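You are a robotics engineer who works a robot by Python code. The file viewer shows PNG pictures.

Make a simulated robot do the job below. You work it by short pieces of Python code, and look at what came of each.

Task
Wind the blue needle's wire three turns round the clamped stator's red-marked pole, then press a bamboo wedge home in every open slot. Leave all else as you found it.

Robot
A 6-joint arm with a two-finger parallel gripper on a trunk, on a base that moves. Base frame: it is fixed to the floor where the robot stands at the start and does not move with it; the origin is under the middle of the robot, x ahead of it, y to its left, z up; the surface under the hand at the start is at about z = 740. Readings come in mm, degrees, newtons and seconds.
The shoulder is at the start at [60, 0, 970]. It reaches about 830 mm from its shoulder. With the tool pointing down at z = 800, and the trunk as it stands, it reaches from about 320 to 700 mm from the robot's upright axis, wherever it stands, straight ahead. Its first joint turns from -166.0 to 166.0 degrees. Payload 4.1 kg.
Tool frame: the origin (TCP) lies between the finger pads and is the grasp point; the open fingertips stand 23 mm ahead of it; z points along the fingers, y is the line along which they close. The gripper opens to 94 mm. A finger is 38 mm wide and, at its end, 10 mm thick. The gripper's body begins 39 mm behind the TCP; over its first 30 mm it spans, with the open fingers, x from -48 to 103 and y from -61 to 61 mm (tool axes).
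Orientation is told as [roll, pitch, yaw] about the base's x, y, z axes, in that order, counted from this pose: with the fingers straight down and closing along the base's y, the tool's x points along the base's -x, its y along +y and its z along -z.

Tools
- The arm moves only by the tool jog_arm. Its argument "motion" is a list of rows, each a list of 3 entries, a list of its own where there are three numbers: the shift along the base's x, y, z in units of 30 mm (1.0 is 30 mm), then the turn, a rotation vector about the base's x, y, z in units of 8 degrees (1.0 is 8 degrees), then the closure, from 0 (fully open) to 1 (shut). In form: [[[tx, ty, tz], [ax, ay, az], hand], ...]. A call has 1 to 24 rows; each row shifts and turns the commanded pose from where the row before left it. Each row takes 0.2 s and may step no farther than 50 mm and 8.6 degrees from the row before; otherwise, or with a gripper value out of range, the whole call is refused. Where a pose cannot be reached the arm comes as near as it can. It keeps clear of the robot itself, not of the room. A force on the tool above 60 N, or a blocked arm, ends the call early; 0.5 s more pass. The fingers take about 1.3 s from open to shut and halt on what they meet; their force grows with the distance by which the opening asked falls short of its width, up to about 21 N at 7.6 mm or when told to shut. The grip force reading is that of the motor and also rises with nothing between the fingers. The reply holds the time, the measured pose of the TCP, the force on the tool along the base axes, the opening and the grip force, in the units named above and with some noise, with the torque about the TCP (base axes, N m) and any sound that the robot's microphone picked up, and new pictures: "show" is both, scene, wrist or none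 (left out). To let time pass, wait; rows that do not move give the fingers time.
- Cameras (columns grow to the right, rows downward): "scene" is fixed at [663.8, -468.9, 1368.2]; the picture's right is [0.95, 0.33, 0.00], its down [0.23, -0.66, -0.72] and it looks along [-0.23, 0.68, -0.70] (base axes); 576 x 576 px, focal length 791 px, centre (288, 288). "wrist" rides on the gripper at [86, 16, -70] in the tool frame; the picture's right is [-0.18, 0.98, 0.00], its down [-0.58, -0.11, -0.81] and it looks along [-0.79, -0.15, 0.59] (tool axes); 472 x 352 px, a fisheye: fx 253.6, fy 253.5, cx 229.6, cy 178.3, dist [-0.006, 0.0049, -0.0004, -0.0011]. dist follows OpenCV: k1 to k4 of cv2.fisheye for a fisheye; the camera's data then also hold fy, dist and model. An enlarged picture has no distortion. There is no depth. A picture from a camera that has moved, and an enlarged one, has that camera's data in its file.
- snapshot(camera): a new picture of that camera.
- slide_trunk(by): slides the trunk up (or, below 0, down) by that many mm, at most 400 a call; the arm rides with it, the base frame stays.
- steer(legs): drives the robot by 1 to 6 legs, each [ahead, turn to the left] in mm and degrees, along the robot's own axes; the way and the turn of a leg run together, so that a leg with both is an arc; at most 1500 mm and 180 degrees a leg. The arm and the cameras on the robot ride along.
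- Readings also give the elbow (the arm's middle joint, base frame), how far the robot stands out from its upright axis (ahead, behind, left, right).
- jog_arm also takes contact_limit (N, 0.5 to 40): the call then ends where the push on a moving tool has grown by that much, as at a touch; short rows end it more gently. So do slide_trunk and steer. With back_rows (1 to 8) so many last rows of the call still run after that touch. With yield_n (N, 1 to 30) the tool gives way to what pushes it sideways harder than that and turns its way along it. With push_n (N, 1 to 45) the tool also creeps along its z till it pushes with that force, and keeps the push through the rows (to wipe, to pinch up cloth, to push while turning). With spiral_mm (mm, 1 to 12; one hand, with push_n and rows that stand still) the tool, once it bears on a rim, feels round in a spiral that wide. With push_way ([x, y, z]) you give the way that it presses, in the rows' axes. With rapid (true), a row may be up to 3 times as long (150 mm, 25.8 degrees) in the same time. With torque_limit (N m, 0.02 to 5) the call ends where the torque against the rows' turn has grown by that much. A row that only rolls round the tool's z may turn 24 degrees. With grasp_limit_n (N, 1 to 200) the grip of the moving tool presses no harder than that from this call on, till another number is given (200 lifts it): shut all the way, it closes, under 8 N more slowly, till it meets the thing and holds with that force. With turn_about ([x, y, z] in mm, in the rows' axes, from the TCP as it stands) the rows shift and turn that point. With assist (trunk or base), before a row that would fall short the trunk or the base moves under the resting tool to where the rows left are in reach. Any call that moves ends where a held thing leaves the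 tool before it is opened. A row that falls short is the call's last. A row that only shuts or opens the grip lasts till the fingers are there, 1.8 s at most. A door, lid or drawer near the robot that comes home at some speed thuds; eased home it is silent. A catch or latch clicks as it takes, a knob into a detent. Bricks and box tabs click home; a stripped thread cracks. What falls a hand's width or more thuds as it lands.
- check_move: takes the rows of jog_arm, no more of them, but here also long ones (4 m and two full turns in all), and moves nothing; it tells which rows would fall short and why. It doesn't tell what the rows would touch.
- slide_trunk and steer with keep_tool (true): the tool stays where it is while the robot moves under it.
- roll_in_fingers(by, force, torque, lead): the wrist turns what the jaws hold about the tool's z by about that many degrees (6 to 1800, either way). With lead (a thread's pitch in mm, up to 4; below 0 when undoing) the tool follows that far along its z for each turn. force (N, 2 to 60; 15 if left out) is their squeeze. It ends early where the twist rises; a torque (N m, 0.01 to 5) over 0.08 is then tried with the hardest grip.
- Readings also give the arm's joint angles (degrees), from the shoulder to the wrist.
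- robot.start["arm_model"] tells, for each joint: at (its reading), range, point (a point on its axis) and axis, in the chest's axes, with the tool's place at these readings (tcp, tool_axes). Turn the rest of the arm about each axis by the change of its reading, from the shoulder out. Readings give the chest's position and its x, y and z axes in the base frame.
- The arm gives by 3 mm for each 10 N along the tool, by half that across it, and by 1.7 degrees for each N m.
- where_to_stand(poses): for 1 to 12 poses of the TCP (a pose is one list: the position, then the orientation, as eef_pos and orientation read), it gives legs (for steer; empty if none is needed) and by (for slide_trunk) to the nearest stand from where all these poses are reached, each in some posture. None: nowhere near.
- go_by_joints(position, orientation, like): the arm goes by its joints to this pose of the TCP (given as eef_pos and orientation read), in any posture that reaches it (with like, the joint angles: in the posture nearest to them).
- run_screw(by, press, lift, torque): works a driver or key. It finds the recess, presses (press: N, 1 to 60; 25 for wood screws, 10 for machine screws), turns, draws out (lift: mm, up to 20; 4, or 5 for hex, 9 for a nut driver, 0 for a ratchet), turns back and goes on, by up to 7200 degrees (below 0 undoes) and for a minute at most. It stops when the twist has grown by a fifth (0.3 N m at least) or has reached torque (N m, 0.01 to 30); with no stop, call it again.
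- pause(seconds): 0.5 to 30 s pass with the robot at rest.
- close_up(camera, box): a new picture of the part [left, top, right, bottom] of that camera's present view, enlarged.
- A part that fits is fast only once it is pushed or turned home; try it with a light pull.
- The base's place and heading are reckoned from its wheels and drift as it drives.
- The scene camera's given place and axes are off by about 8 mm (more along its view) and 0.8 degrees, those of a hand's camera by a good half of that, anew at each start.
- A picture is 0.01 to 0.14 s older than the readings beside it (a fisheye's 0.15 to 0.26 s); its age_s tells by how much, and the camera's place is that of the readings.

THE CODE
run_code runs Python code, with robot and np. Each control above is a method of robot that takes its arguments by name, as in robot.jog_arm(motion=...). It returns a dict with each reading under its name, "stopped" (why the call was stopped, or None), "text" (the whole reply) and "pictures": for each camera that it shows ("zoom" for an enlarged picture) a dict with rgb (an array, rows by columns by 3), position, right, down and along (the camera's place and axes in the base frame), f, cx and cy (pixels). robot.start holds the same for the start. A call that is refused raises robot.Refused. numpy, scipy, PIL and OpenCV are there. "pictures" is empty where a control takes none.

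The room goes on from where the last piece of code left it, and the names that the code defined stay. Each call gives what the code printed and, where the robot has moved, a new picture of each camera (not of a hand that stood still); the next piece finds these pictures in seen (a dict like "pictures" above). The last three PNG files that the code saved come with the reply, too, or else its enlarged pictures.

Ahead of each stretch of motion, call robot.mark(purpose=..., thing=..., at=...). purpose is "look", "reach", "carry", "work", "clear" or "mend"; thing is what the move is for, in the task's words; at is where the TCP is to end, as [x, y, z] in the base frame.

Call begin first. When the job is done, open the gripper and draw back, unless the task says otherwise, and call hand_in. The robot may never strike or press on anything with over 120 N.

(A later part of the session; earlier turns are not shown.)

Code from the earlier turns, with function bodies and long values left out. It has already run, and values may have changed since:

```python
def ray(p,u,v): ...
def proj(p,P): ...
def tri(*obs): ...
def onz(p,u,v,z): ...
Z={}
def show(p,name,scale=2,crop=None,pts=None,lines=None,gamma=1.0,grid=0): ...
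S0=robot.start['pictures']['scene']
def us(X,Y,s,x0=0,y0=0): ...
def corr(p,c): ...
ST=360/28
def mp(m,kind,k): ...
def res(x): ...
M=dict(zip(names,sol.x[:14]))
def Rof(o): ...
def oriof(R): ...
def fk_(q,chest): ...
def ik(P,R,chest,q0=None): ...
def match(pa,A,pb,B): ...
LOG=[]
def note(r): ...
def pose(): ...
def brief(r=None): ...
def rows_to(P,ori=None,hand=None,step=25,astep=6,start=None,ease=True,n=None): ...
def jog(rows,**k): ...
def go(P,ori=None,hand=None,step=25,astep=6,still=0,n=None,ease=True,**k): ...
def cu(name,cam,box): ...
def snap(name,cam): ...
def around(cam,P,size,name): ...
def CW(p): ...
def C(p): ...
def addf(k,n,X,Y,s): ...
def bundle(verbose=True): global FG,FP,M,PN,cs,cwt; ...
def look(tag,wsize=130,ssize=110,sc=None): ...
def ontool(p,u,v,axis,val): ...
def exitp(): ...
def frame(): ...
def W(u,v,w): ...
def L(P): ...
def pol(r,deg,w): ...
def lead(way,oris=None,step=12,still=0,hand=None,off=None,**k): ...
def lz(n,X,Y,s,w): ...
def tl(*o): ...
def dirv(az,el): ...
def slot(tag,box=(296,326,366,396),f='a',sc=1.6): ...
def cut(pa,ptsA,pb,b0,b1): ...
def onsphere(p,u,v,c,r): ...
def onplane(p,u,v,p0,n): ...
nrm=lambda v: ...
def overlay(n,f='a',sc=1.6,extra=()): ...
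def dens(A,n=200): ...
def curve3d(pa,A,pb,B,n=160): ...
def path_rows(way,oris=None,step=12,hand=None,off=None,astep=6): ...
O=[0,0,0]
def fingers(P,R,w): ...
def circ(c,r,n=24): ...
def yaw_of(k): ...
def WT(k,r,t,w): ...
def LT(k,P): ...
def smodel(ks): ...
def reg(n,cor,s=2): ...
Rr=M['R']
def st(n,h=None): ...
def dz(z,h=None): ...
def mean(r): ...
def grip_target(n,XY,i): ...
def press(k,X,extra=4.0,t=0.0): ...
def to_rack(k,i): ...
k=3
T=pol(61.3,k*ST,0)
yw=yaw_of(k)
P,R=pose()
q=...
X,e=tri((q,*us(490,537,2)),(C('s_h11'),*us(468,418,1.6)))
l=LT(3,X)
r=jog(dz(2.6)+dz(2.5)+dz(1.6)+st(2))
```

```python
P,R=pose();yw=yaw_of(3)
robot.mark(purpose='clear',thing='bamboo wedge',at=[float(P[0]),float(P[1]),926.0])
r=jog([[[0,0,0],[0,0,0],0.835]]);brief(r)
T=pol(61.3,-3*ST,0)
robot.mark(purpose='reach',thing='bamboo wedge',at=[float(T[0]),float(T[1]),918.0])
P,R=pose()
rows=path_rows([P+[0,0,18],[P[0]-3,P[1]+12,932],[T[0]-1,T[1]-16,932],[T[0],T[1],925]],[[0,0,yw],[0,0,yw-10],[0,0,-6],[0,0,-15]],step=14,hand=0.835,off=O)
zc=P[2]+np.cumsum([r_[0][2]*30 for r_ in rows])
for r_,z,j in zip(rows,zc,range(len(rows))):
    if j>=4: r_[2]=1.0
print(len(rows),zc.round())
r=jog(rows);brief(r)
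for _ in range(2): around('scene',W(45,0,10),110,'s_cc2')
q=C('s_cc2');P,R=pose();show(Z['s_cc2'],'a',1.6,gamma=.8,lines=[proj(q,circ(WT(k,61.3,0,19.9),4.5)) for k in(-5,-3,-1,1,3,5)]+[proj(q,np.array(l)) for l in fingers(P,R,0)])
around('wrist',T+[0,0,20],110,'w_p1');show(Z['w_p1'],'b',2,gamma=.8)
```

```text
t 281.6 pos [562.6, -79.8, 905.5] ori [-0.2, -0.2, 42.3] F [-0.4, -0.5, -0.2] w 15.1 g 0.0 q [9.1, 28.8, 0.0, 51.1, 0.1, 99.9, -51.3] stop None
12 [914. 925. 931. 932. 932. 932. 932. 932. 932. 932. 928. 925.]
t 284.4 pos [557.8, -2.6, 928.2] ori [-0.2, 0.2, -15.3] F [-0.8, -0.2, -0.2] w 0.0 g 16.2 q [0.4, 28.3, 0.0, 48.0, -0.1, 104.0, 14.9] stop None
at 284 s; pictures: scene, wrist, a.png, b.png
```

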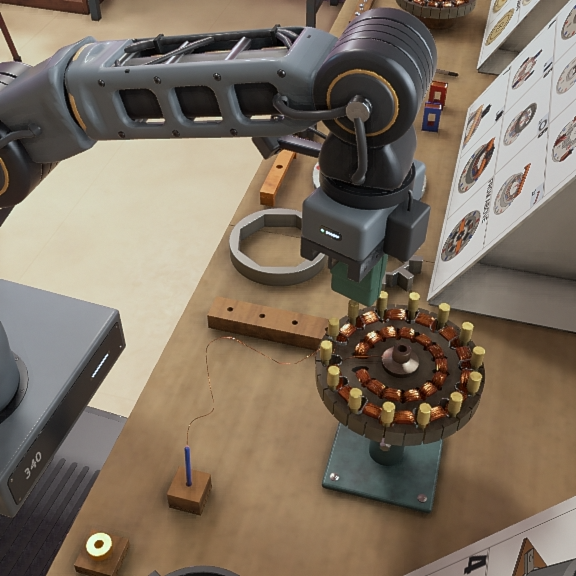

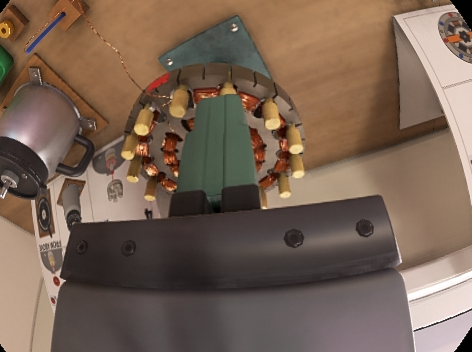

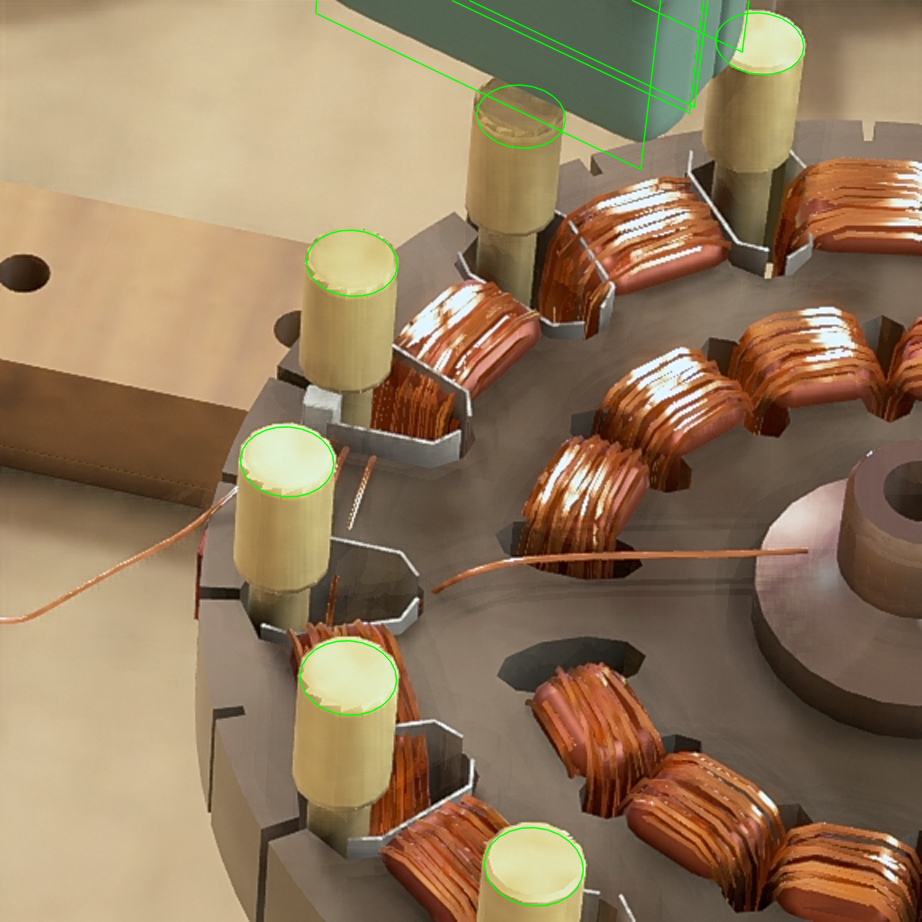

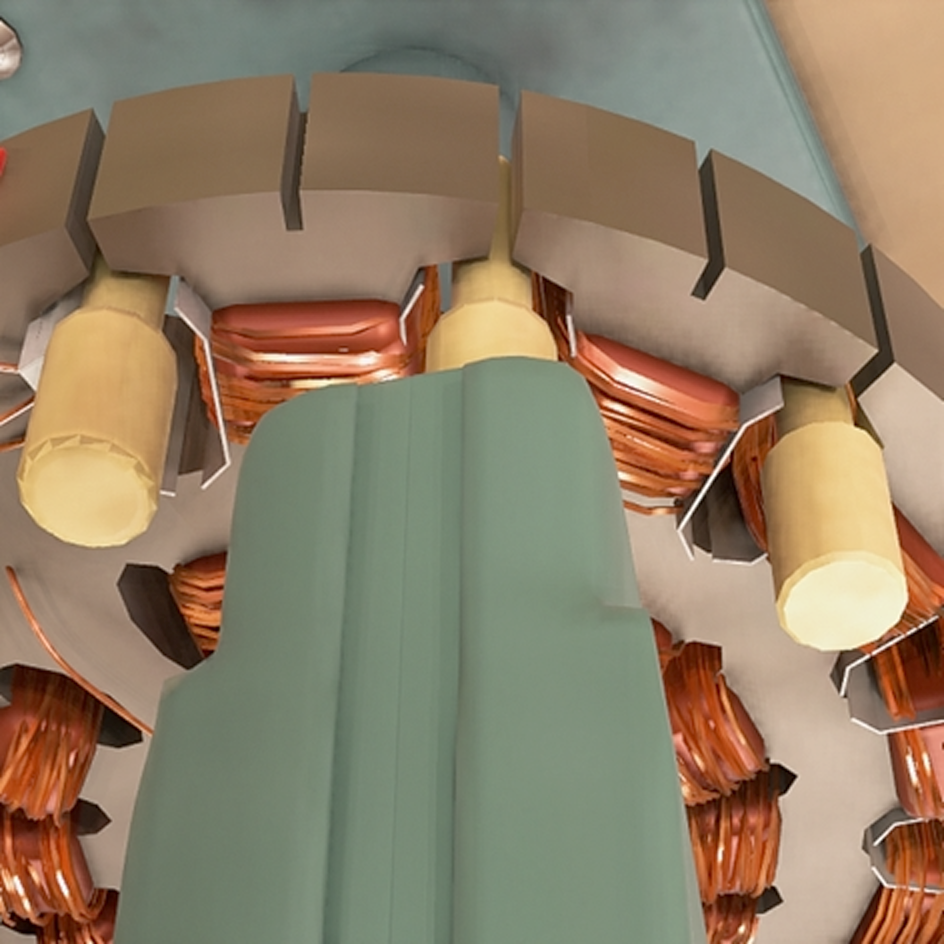

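```python
P,R=pose()
robot.mark(purpose='work',thing='bamboo wedge',at=[float(P[0]),float(P[1]),916.7])
r=jog(dz(-4)+dz(-4)+dz(-3)+dz(-2.5)+dz(-2.5)+dz(-2.5)+dz(-1.5)+st(2),contact_limit=18);brief(r);print(mean(r))
for _ in range(2): around('wrist',T+[0,0,10],110,'w_p2')
show(Z['w_p2'],'b',2,gamma=.8)
cu('s_p2','scene',[320,275,384,339]);q=C('s_p2');show(Z['s_p2'],'a',1.6,gamma=.8,lines=[proj(q,circ(WT(k,61.3,0,w),4.5)) for k in(-5,-3,-1) for w in(19.9,5.3)])
```

```text
t 286.6 pos [556.8, -3.0, 916.7] ori [0.2, -0.5, -15.0] F [0.7, 0.2, 2.1] w 0.0 g 16.6 q [0.3, 26.4, 0.0, 52.9, 0.0, 100.0, 14.8] stop stopped in row 9: the force on the tool changed by as much as was asked; the commanded pose now lies on the row's line, as far along as the tool got
['mean force: [3.64, 0.44, 18.31]', 'heard: snap', "stopped in row 9: the force on the tool changed by as much as was asked; the commanded pose now lies on the row's line, as far along as the tool got"]
at 287 s; pictures: scene, wrist, b.png, a.png
```

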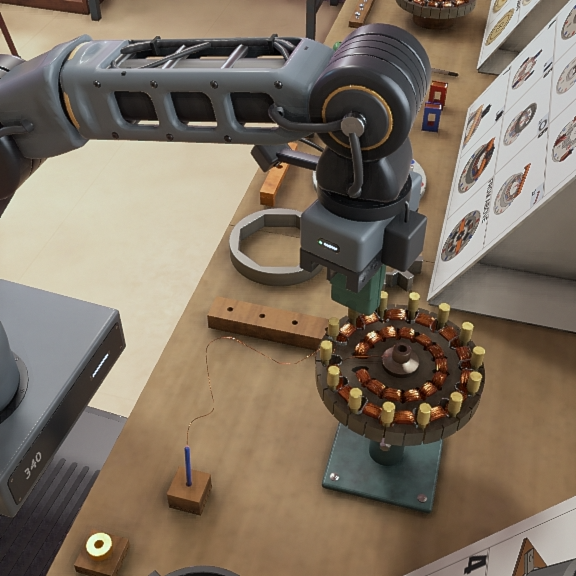

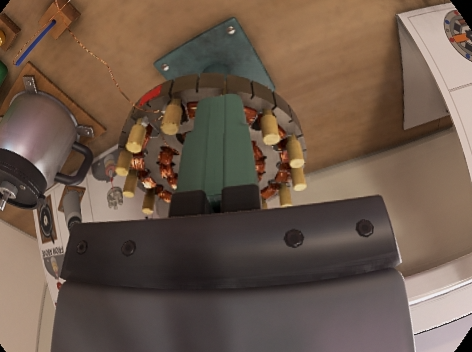

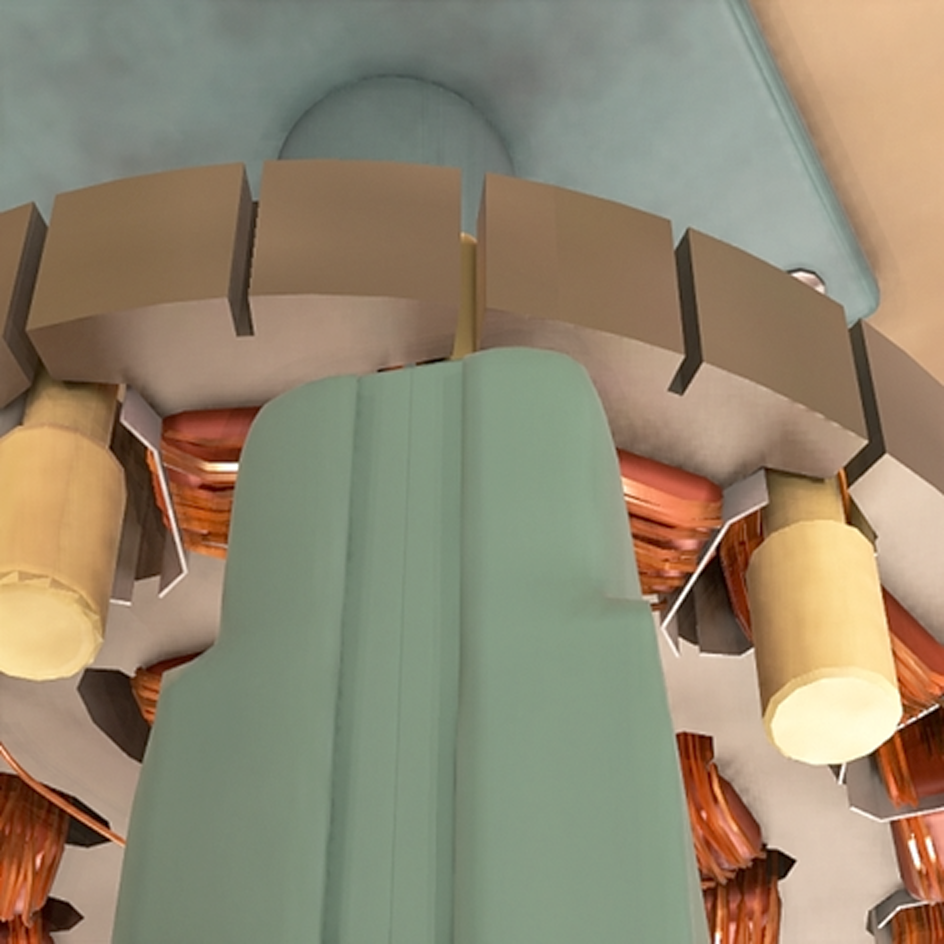

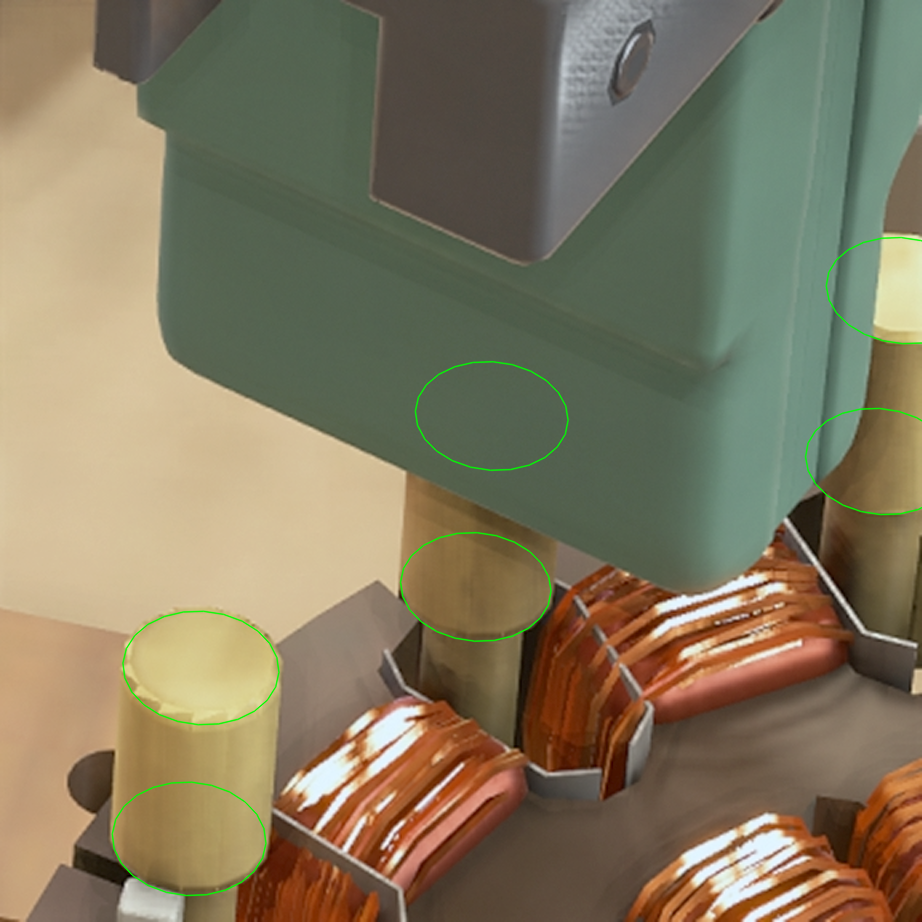

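```python
print([(l['clock'],l.get('heard')) for l in LOG if l.get('heard')])
P,R=pose()
end=[470,10,965]
robot.mark(purpose='clear',thing='bamboo wedge',at=end)
rows=path_rows([P+[0,0,12],[P[0]-18,P[1]+2,950],end],[[0,0,-15],[0,0,-12],[0,-12,0]],step=15,hand=0.0,off=O)
rows[0][2]=1.0;rows[1][2]=1.0
print(robot.check_move(motion=rows)['text'])
r=jog(rows);brief(r);print(mean(r))
for _ in range(2): around('scene',W(0,0,10),190,'s_f1')
q=C('s_f1');show(Z['s_f1'],'a',2,gamma=.8,lines=[proj(q,circ(WT(k,61.3,0,19.9),4.5)) for k in range(-13,14,2)])
around('scene',W(45,0,10),110,'s_f2');q=C('s_f2');show(Z['s_f2'],'b',1.6,gamma=.8,lines=[proj(q,circ(WT(k,61.3,0,19.9),4.5)) for k in(-5,-3,-1,1,3,5)])
around('wrist',W(58,0,0),70,'w_f1');show(Z['w_f1'],'c',2,gamma=.8)
```

```text
[(234.4, 'snap'), (238.8, 'pop'), (249.2, 'snap'), (264.3, 'snap'), (279.1, 'snap'), (286.6, 'snap')]
every row is in reach
t 288.9 pos [470.3, 9.7, 964.3] ori [-0.1, -12.1, 0.2] F [0.3, 0.2, 0.4] w 93.8 g 0.0 q [-1.6, 2.3, 0.0, 77.7, -0.5, 88.0, 1.4] stop None
[]
at 289 s; pictures: scene, wrist, a.png, b.png, c.png
```

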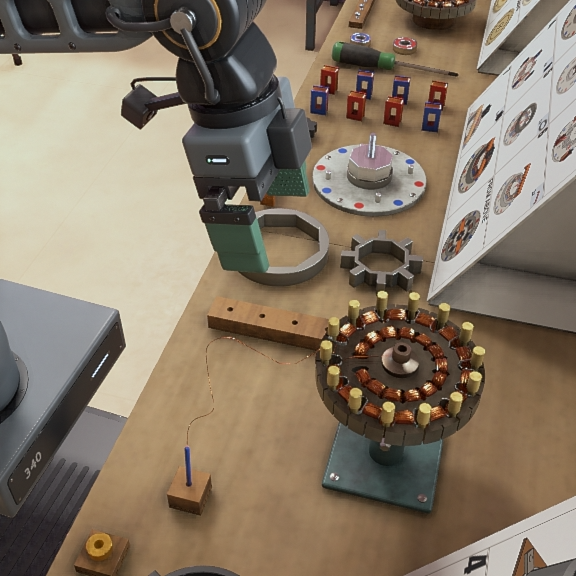

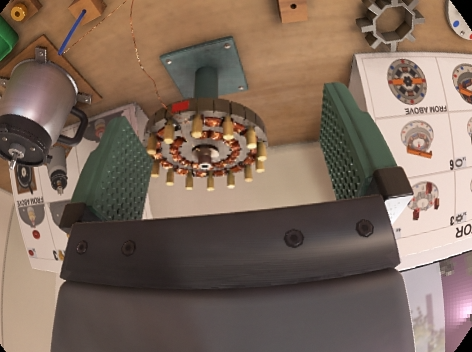

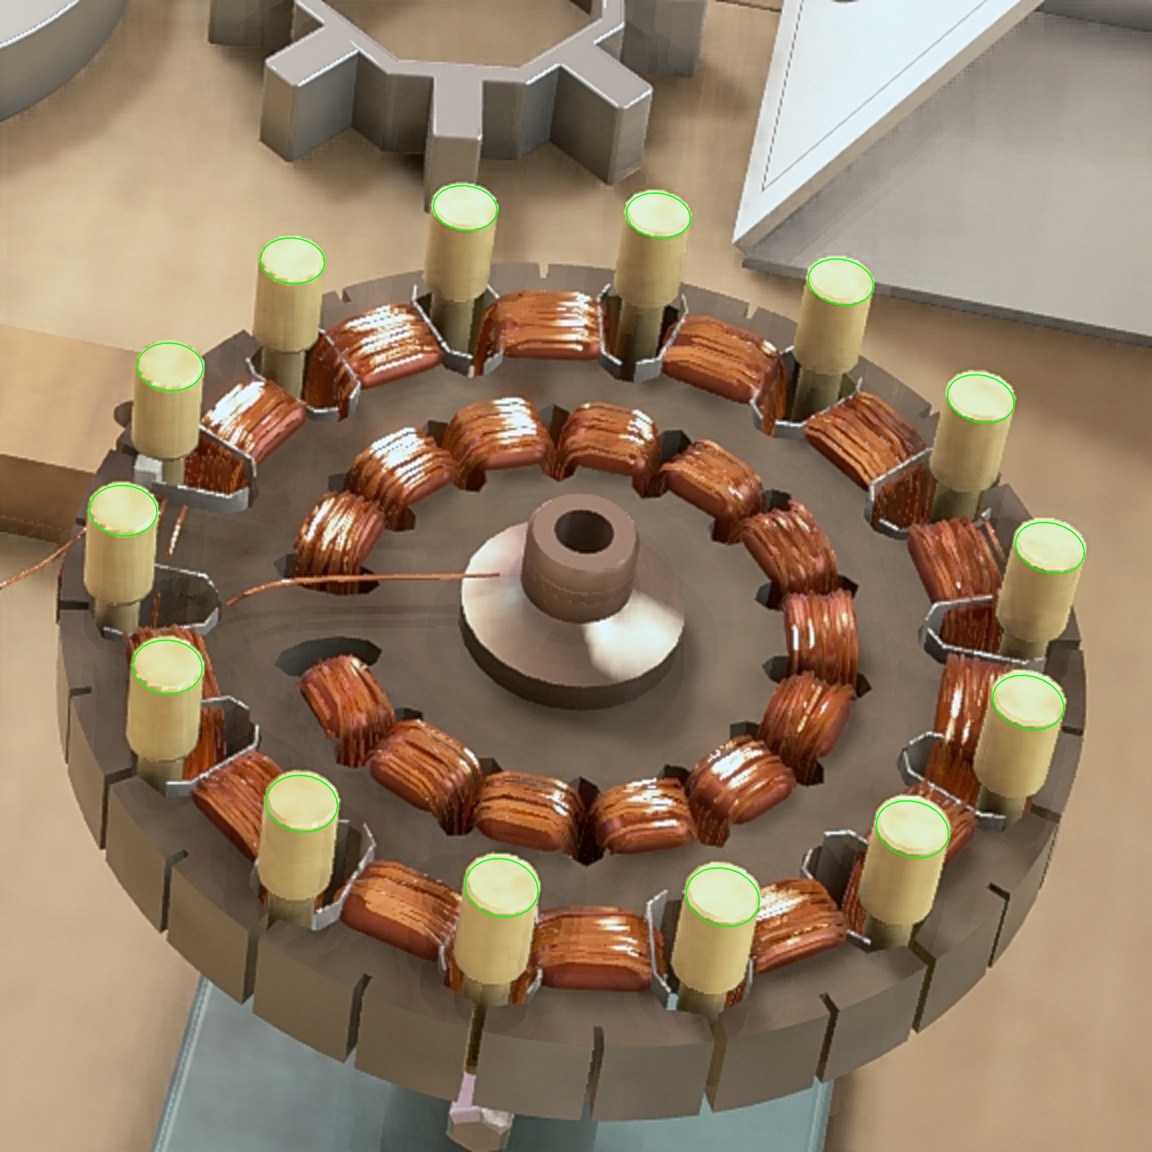

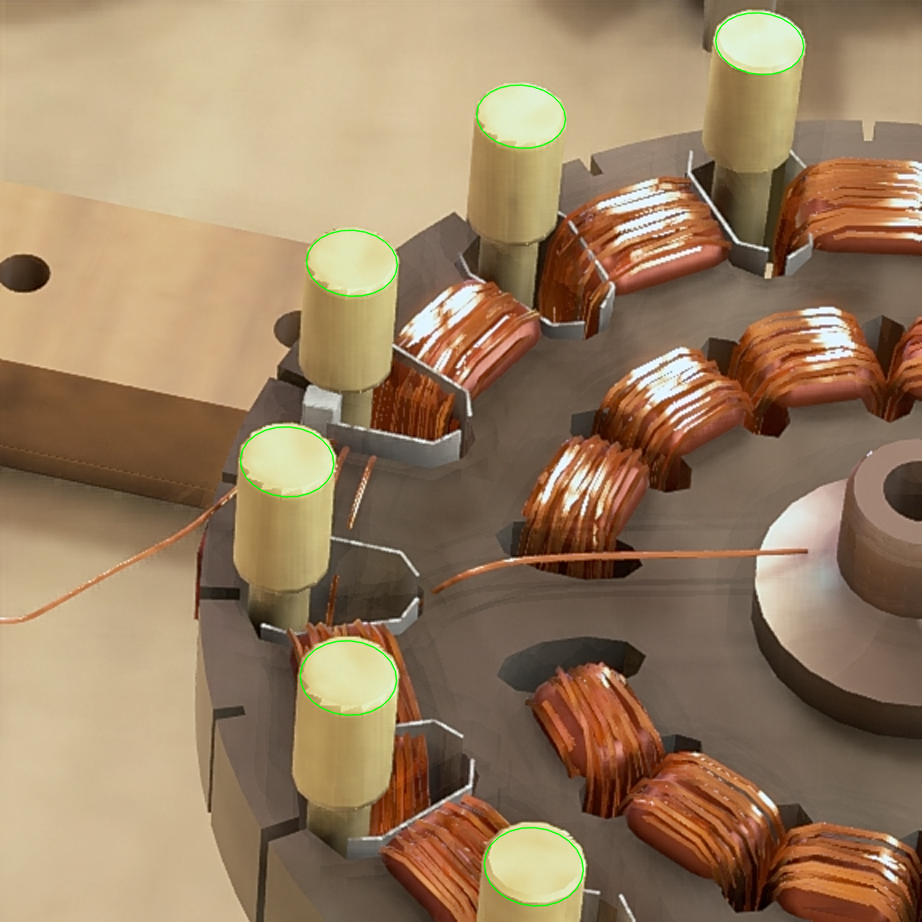

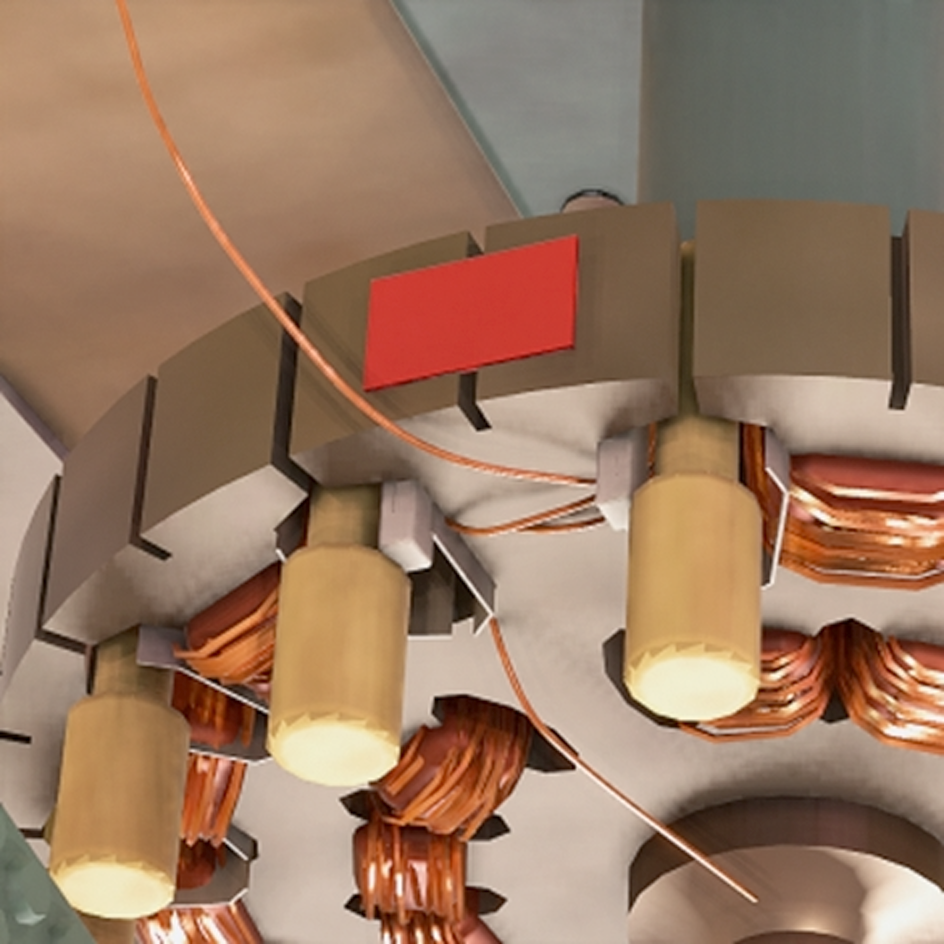

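```python
p=snap('s_end','scene')
both=np.hstack([S0['rgb'],p['rgb']]);show(both,'a',1.6)
cu('s_needle','scene',[140,410,250,520]);show(Z['s_needle'],'b',1.4)
brief()
```

```text
t 288.9 pos [470.3, 9.7, 964.3] ori [-0.1, -12.1, 0.2] F [0.3, 0.2, 0.4] w 93.8 g 0.0 q [-1.6, 2.3, 0.0, 77.7, -0.5, 88.0, 1.4] stop None
at 289 s; pictures: a.png, b.png
```

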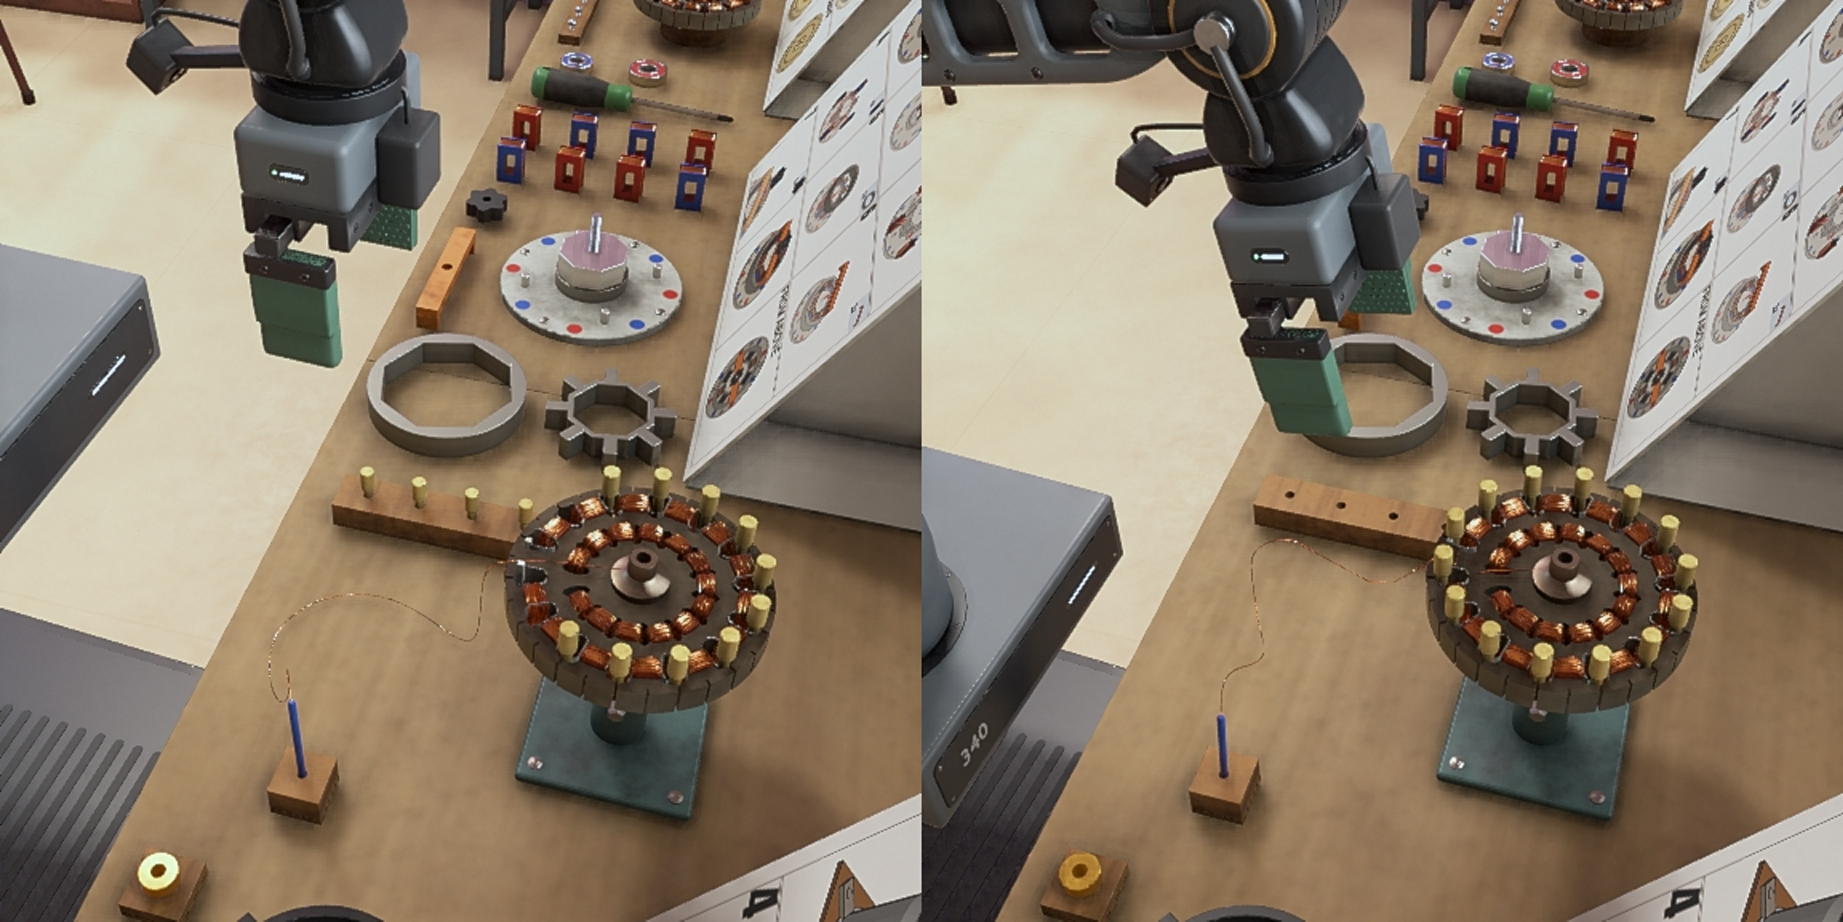

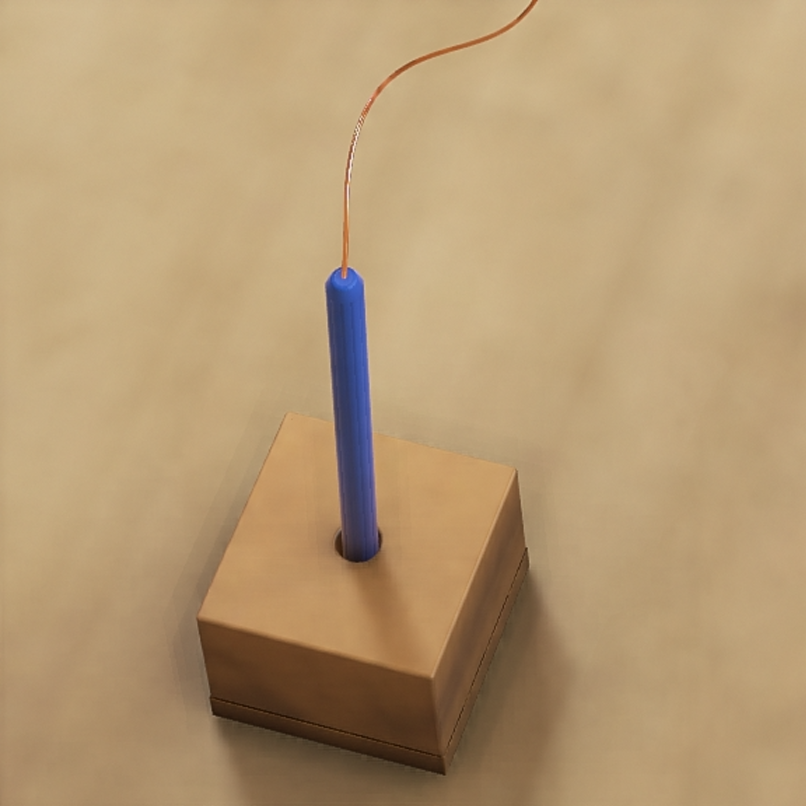

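Request:
hand_in()

```text
Handed in.
```

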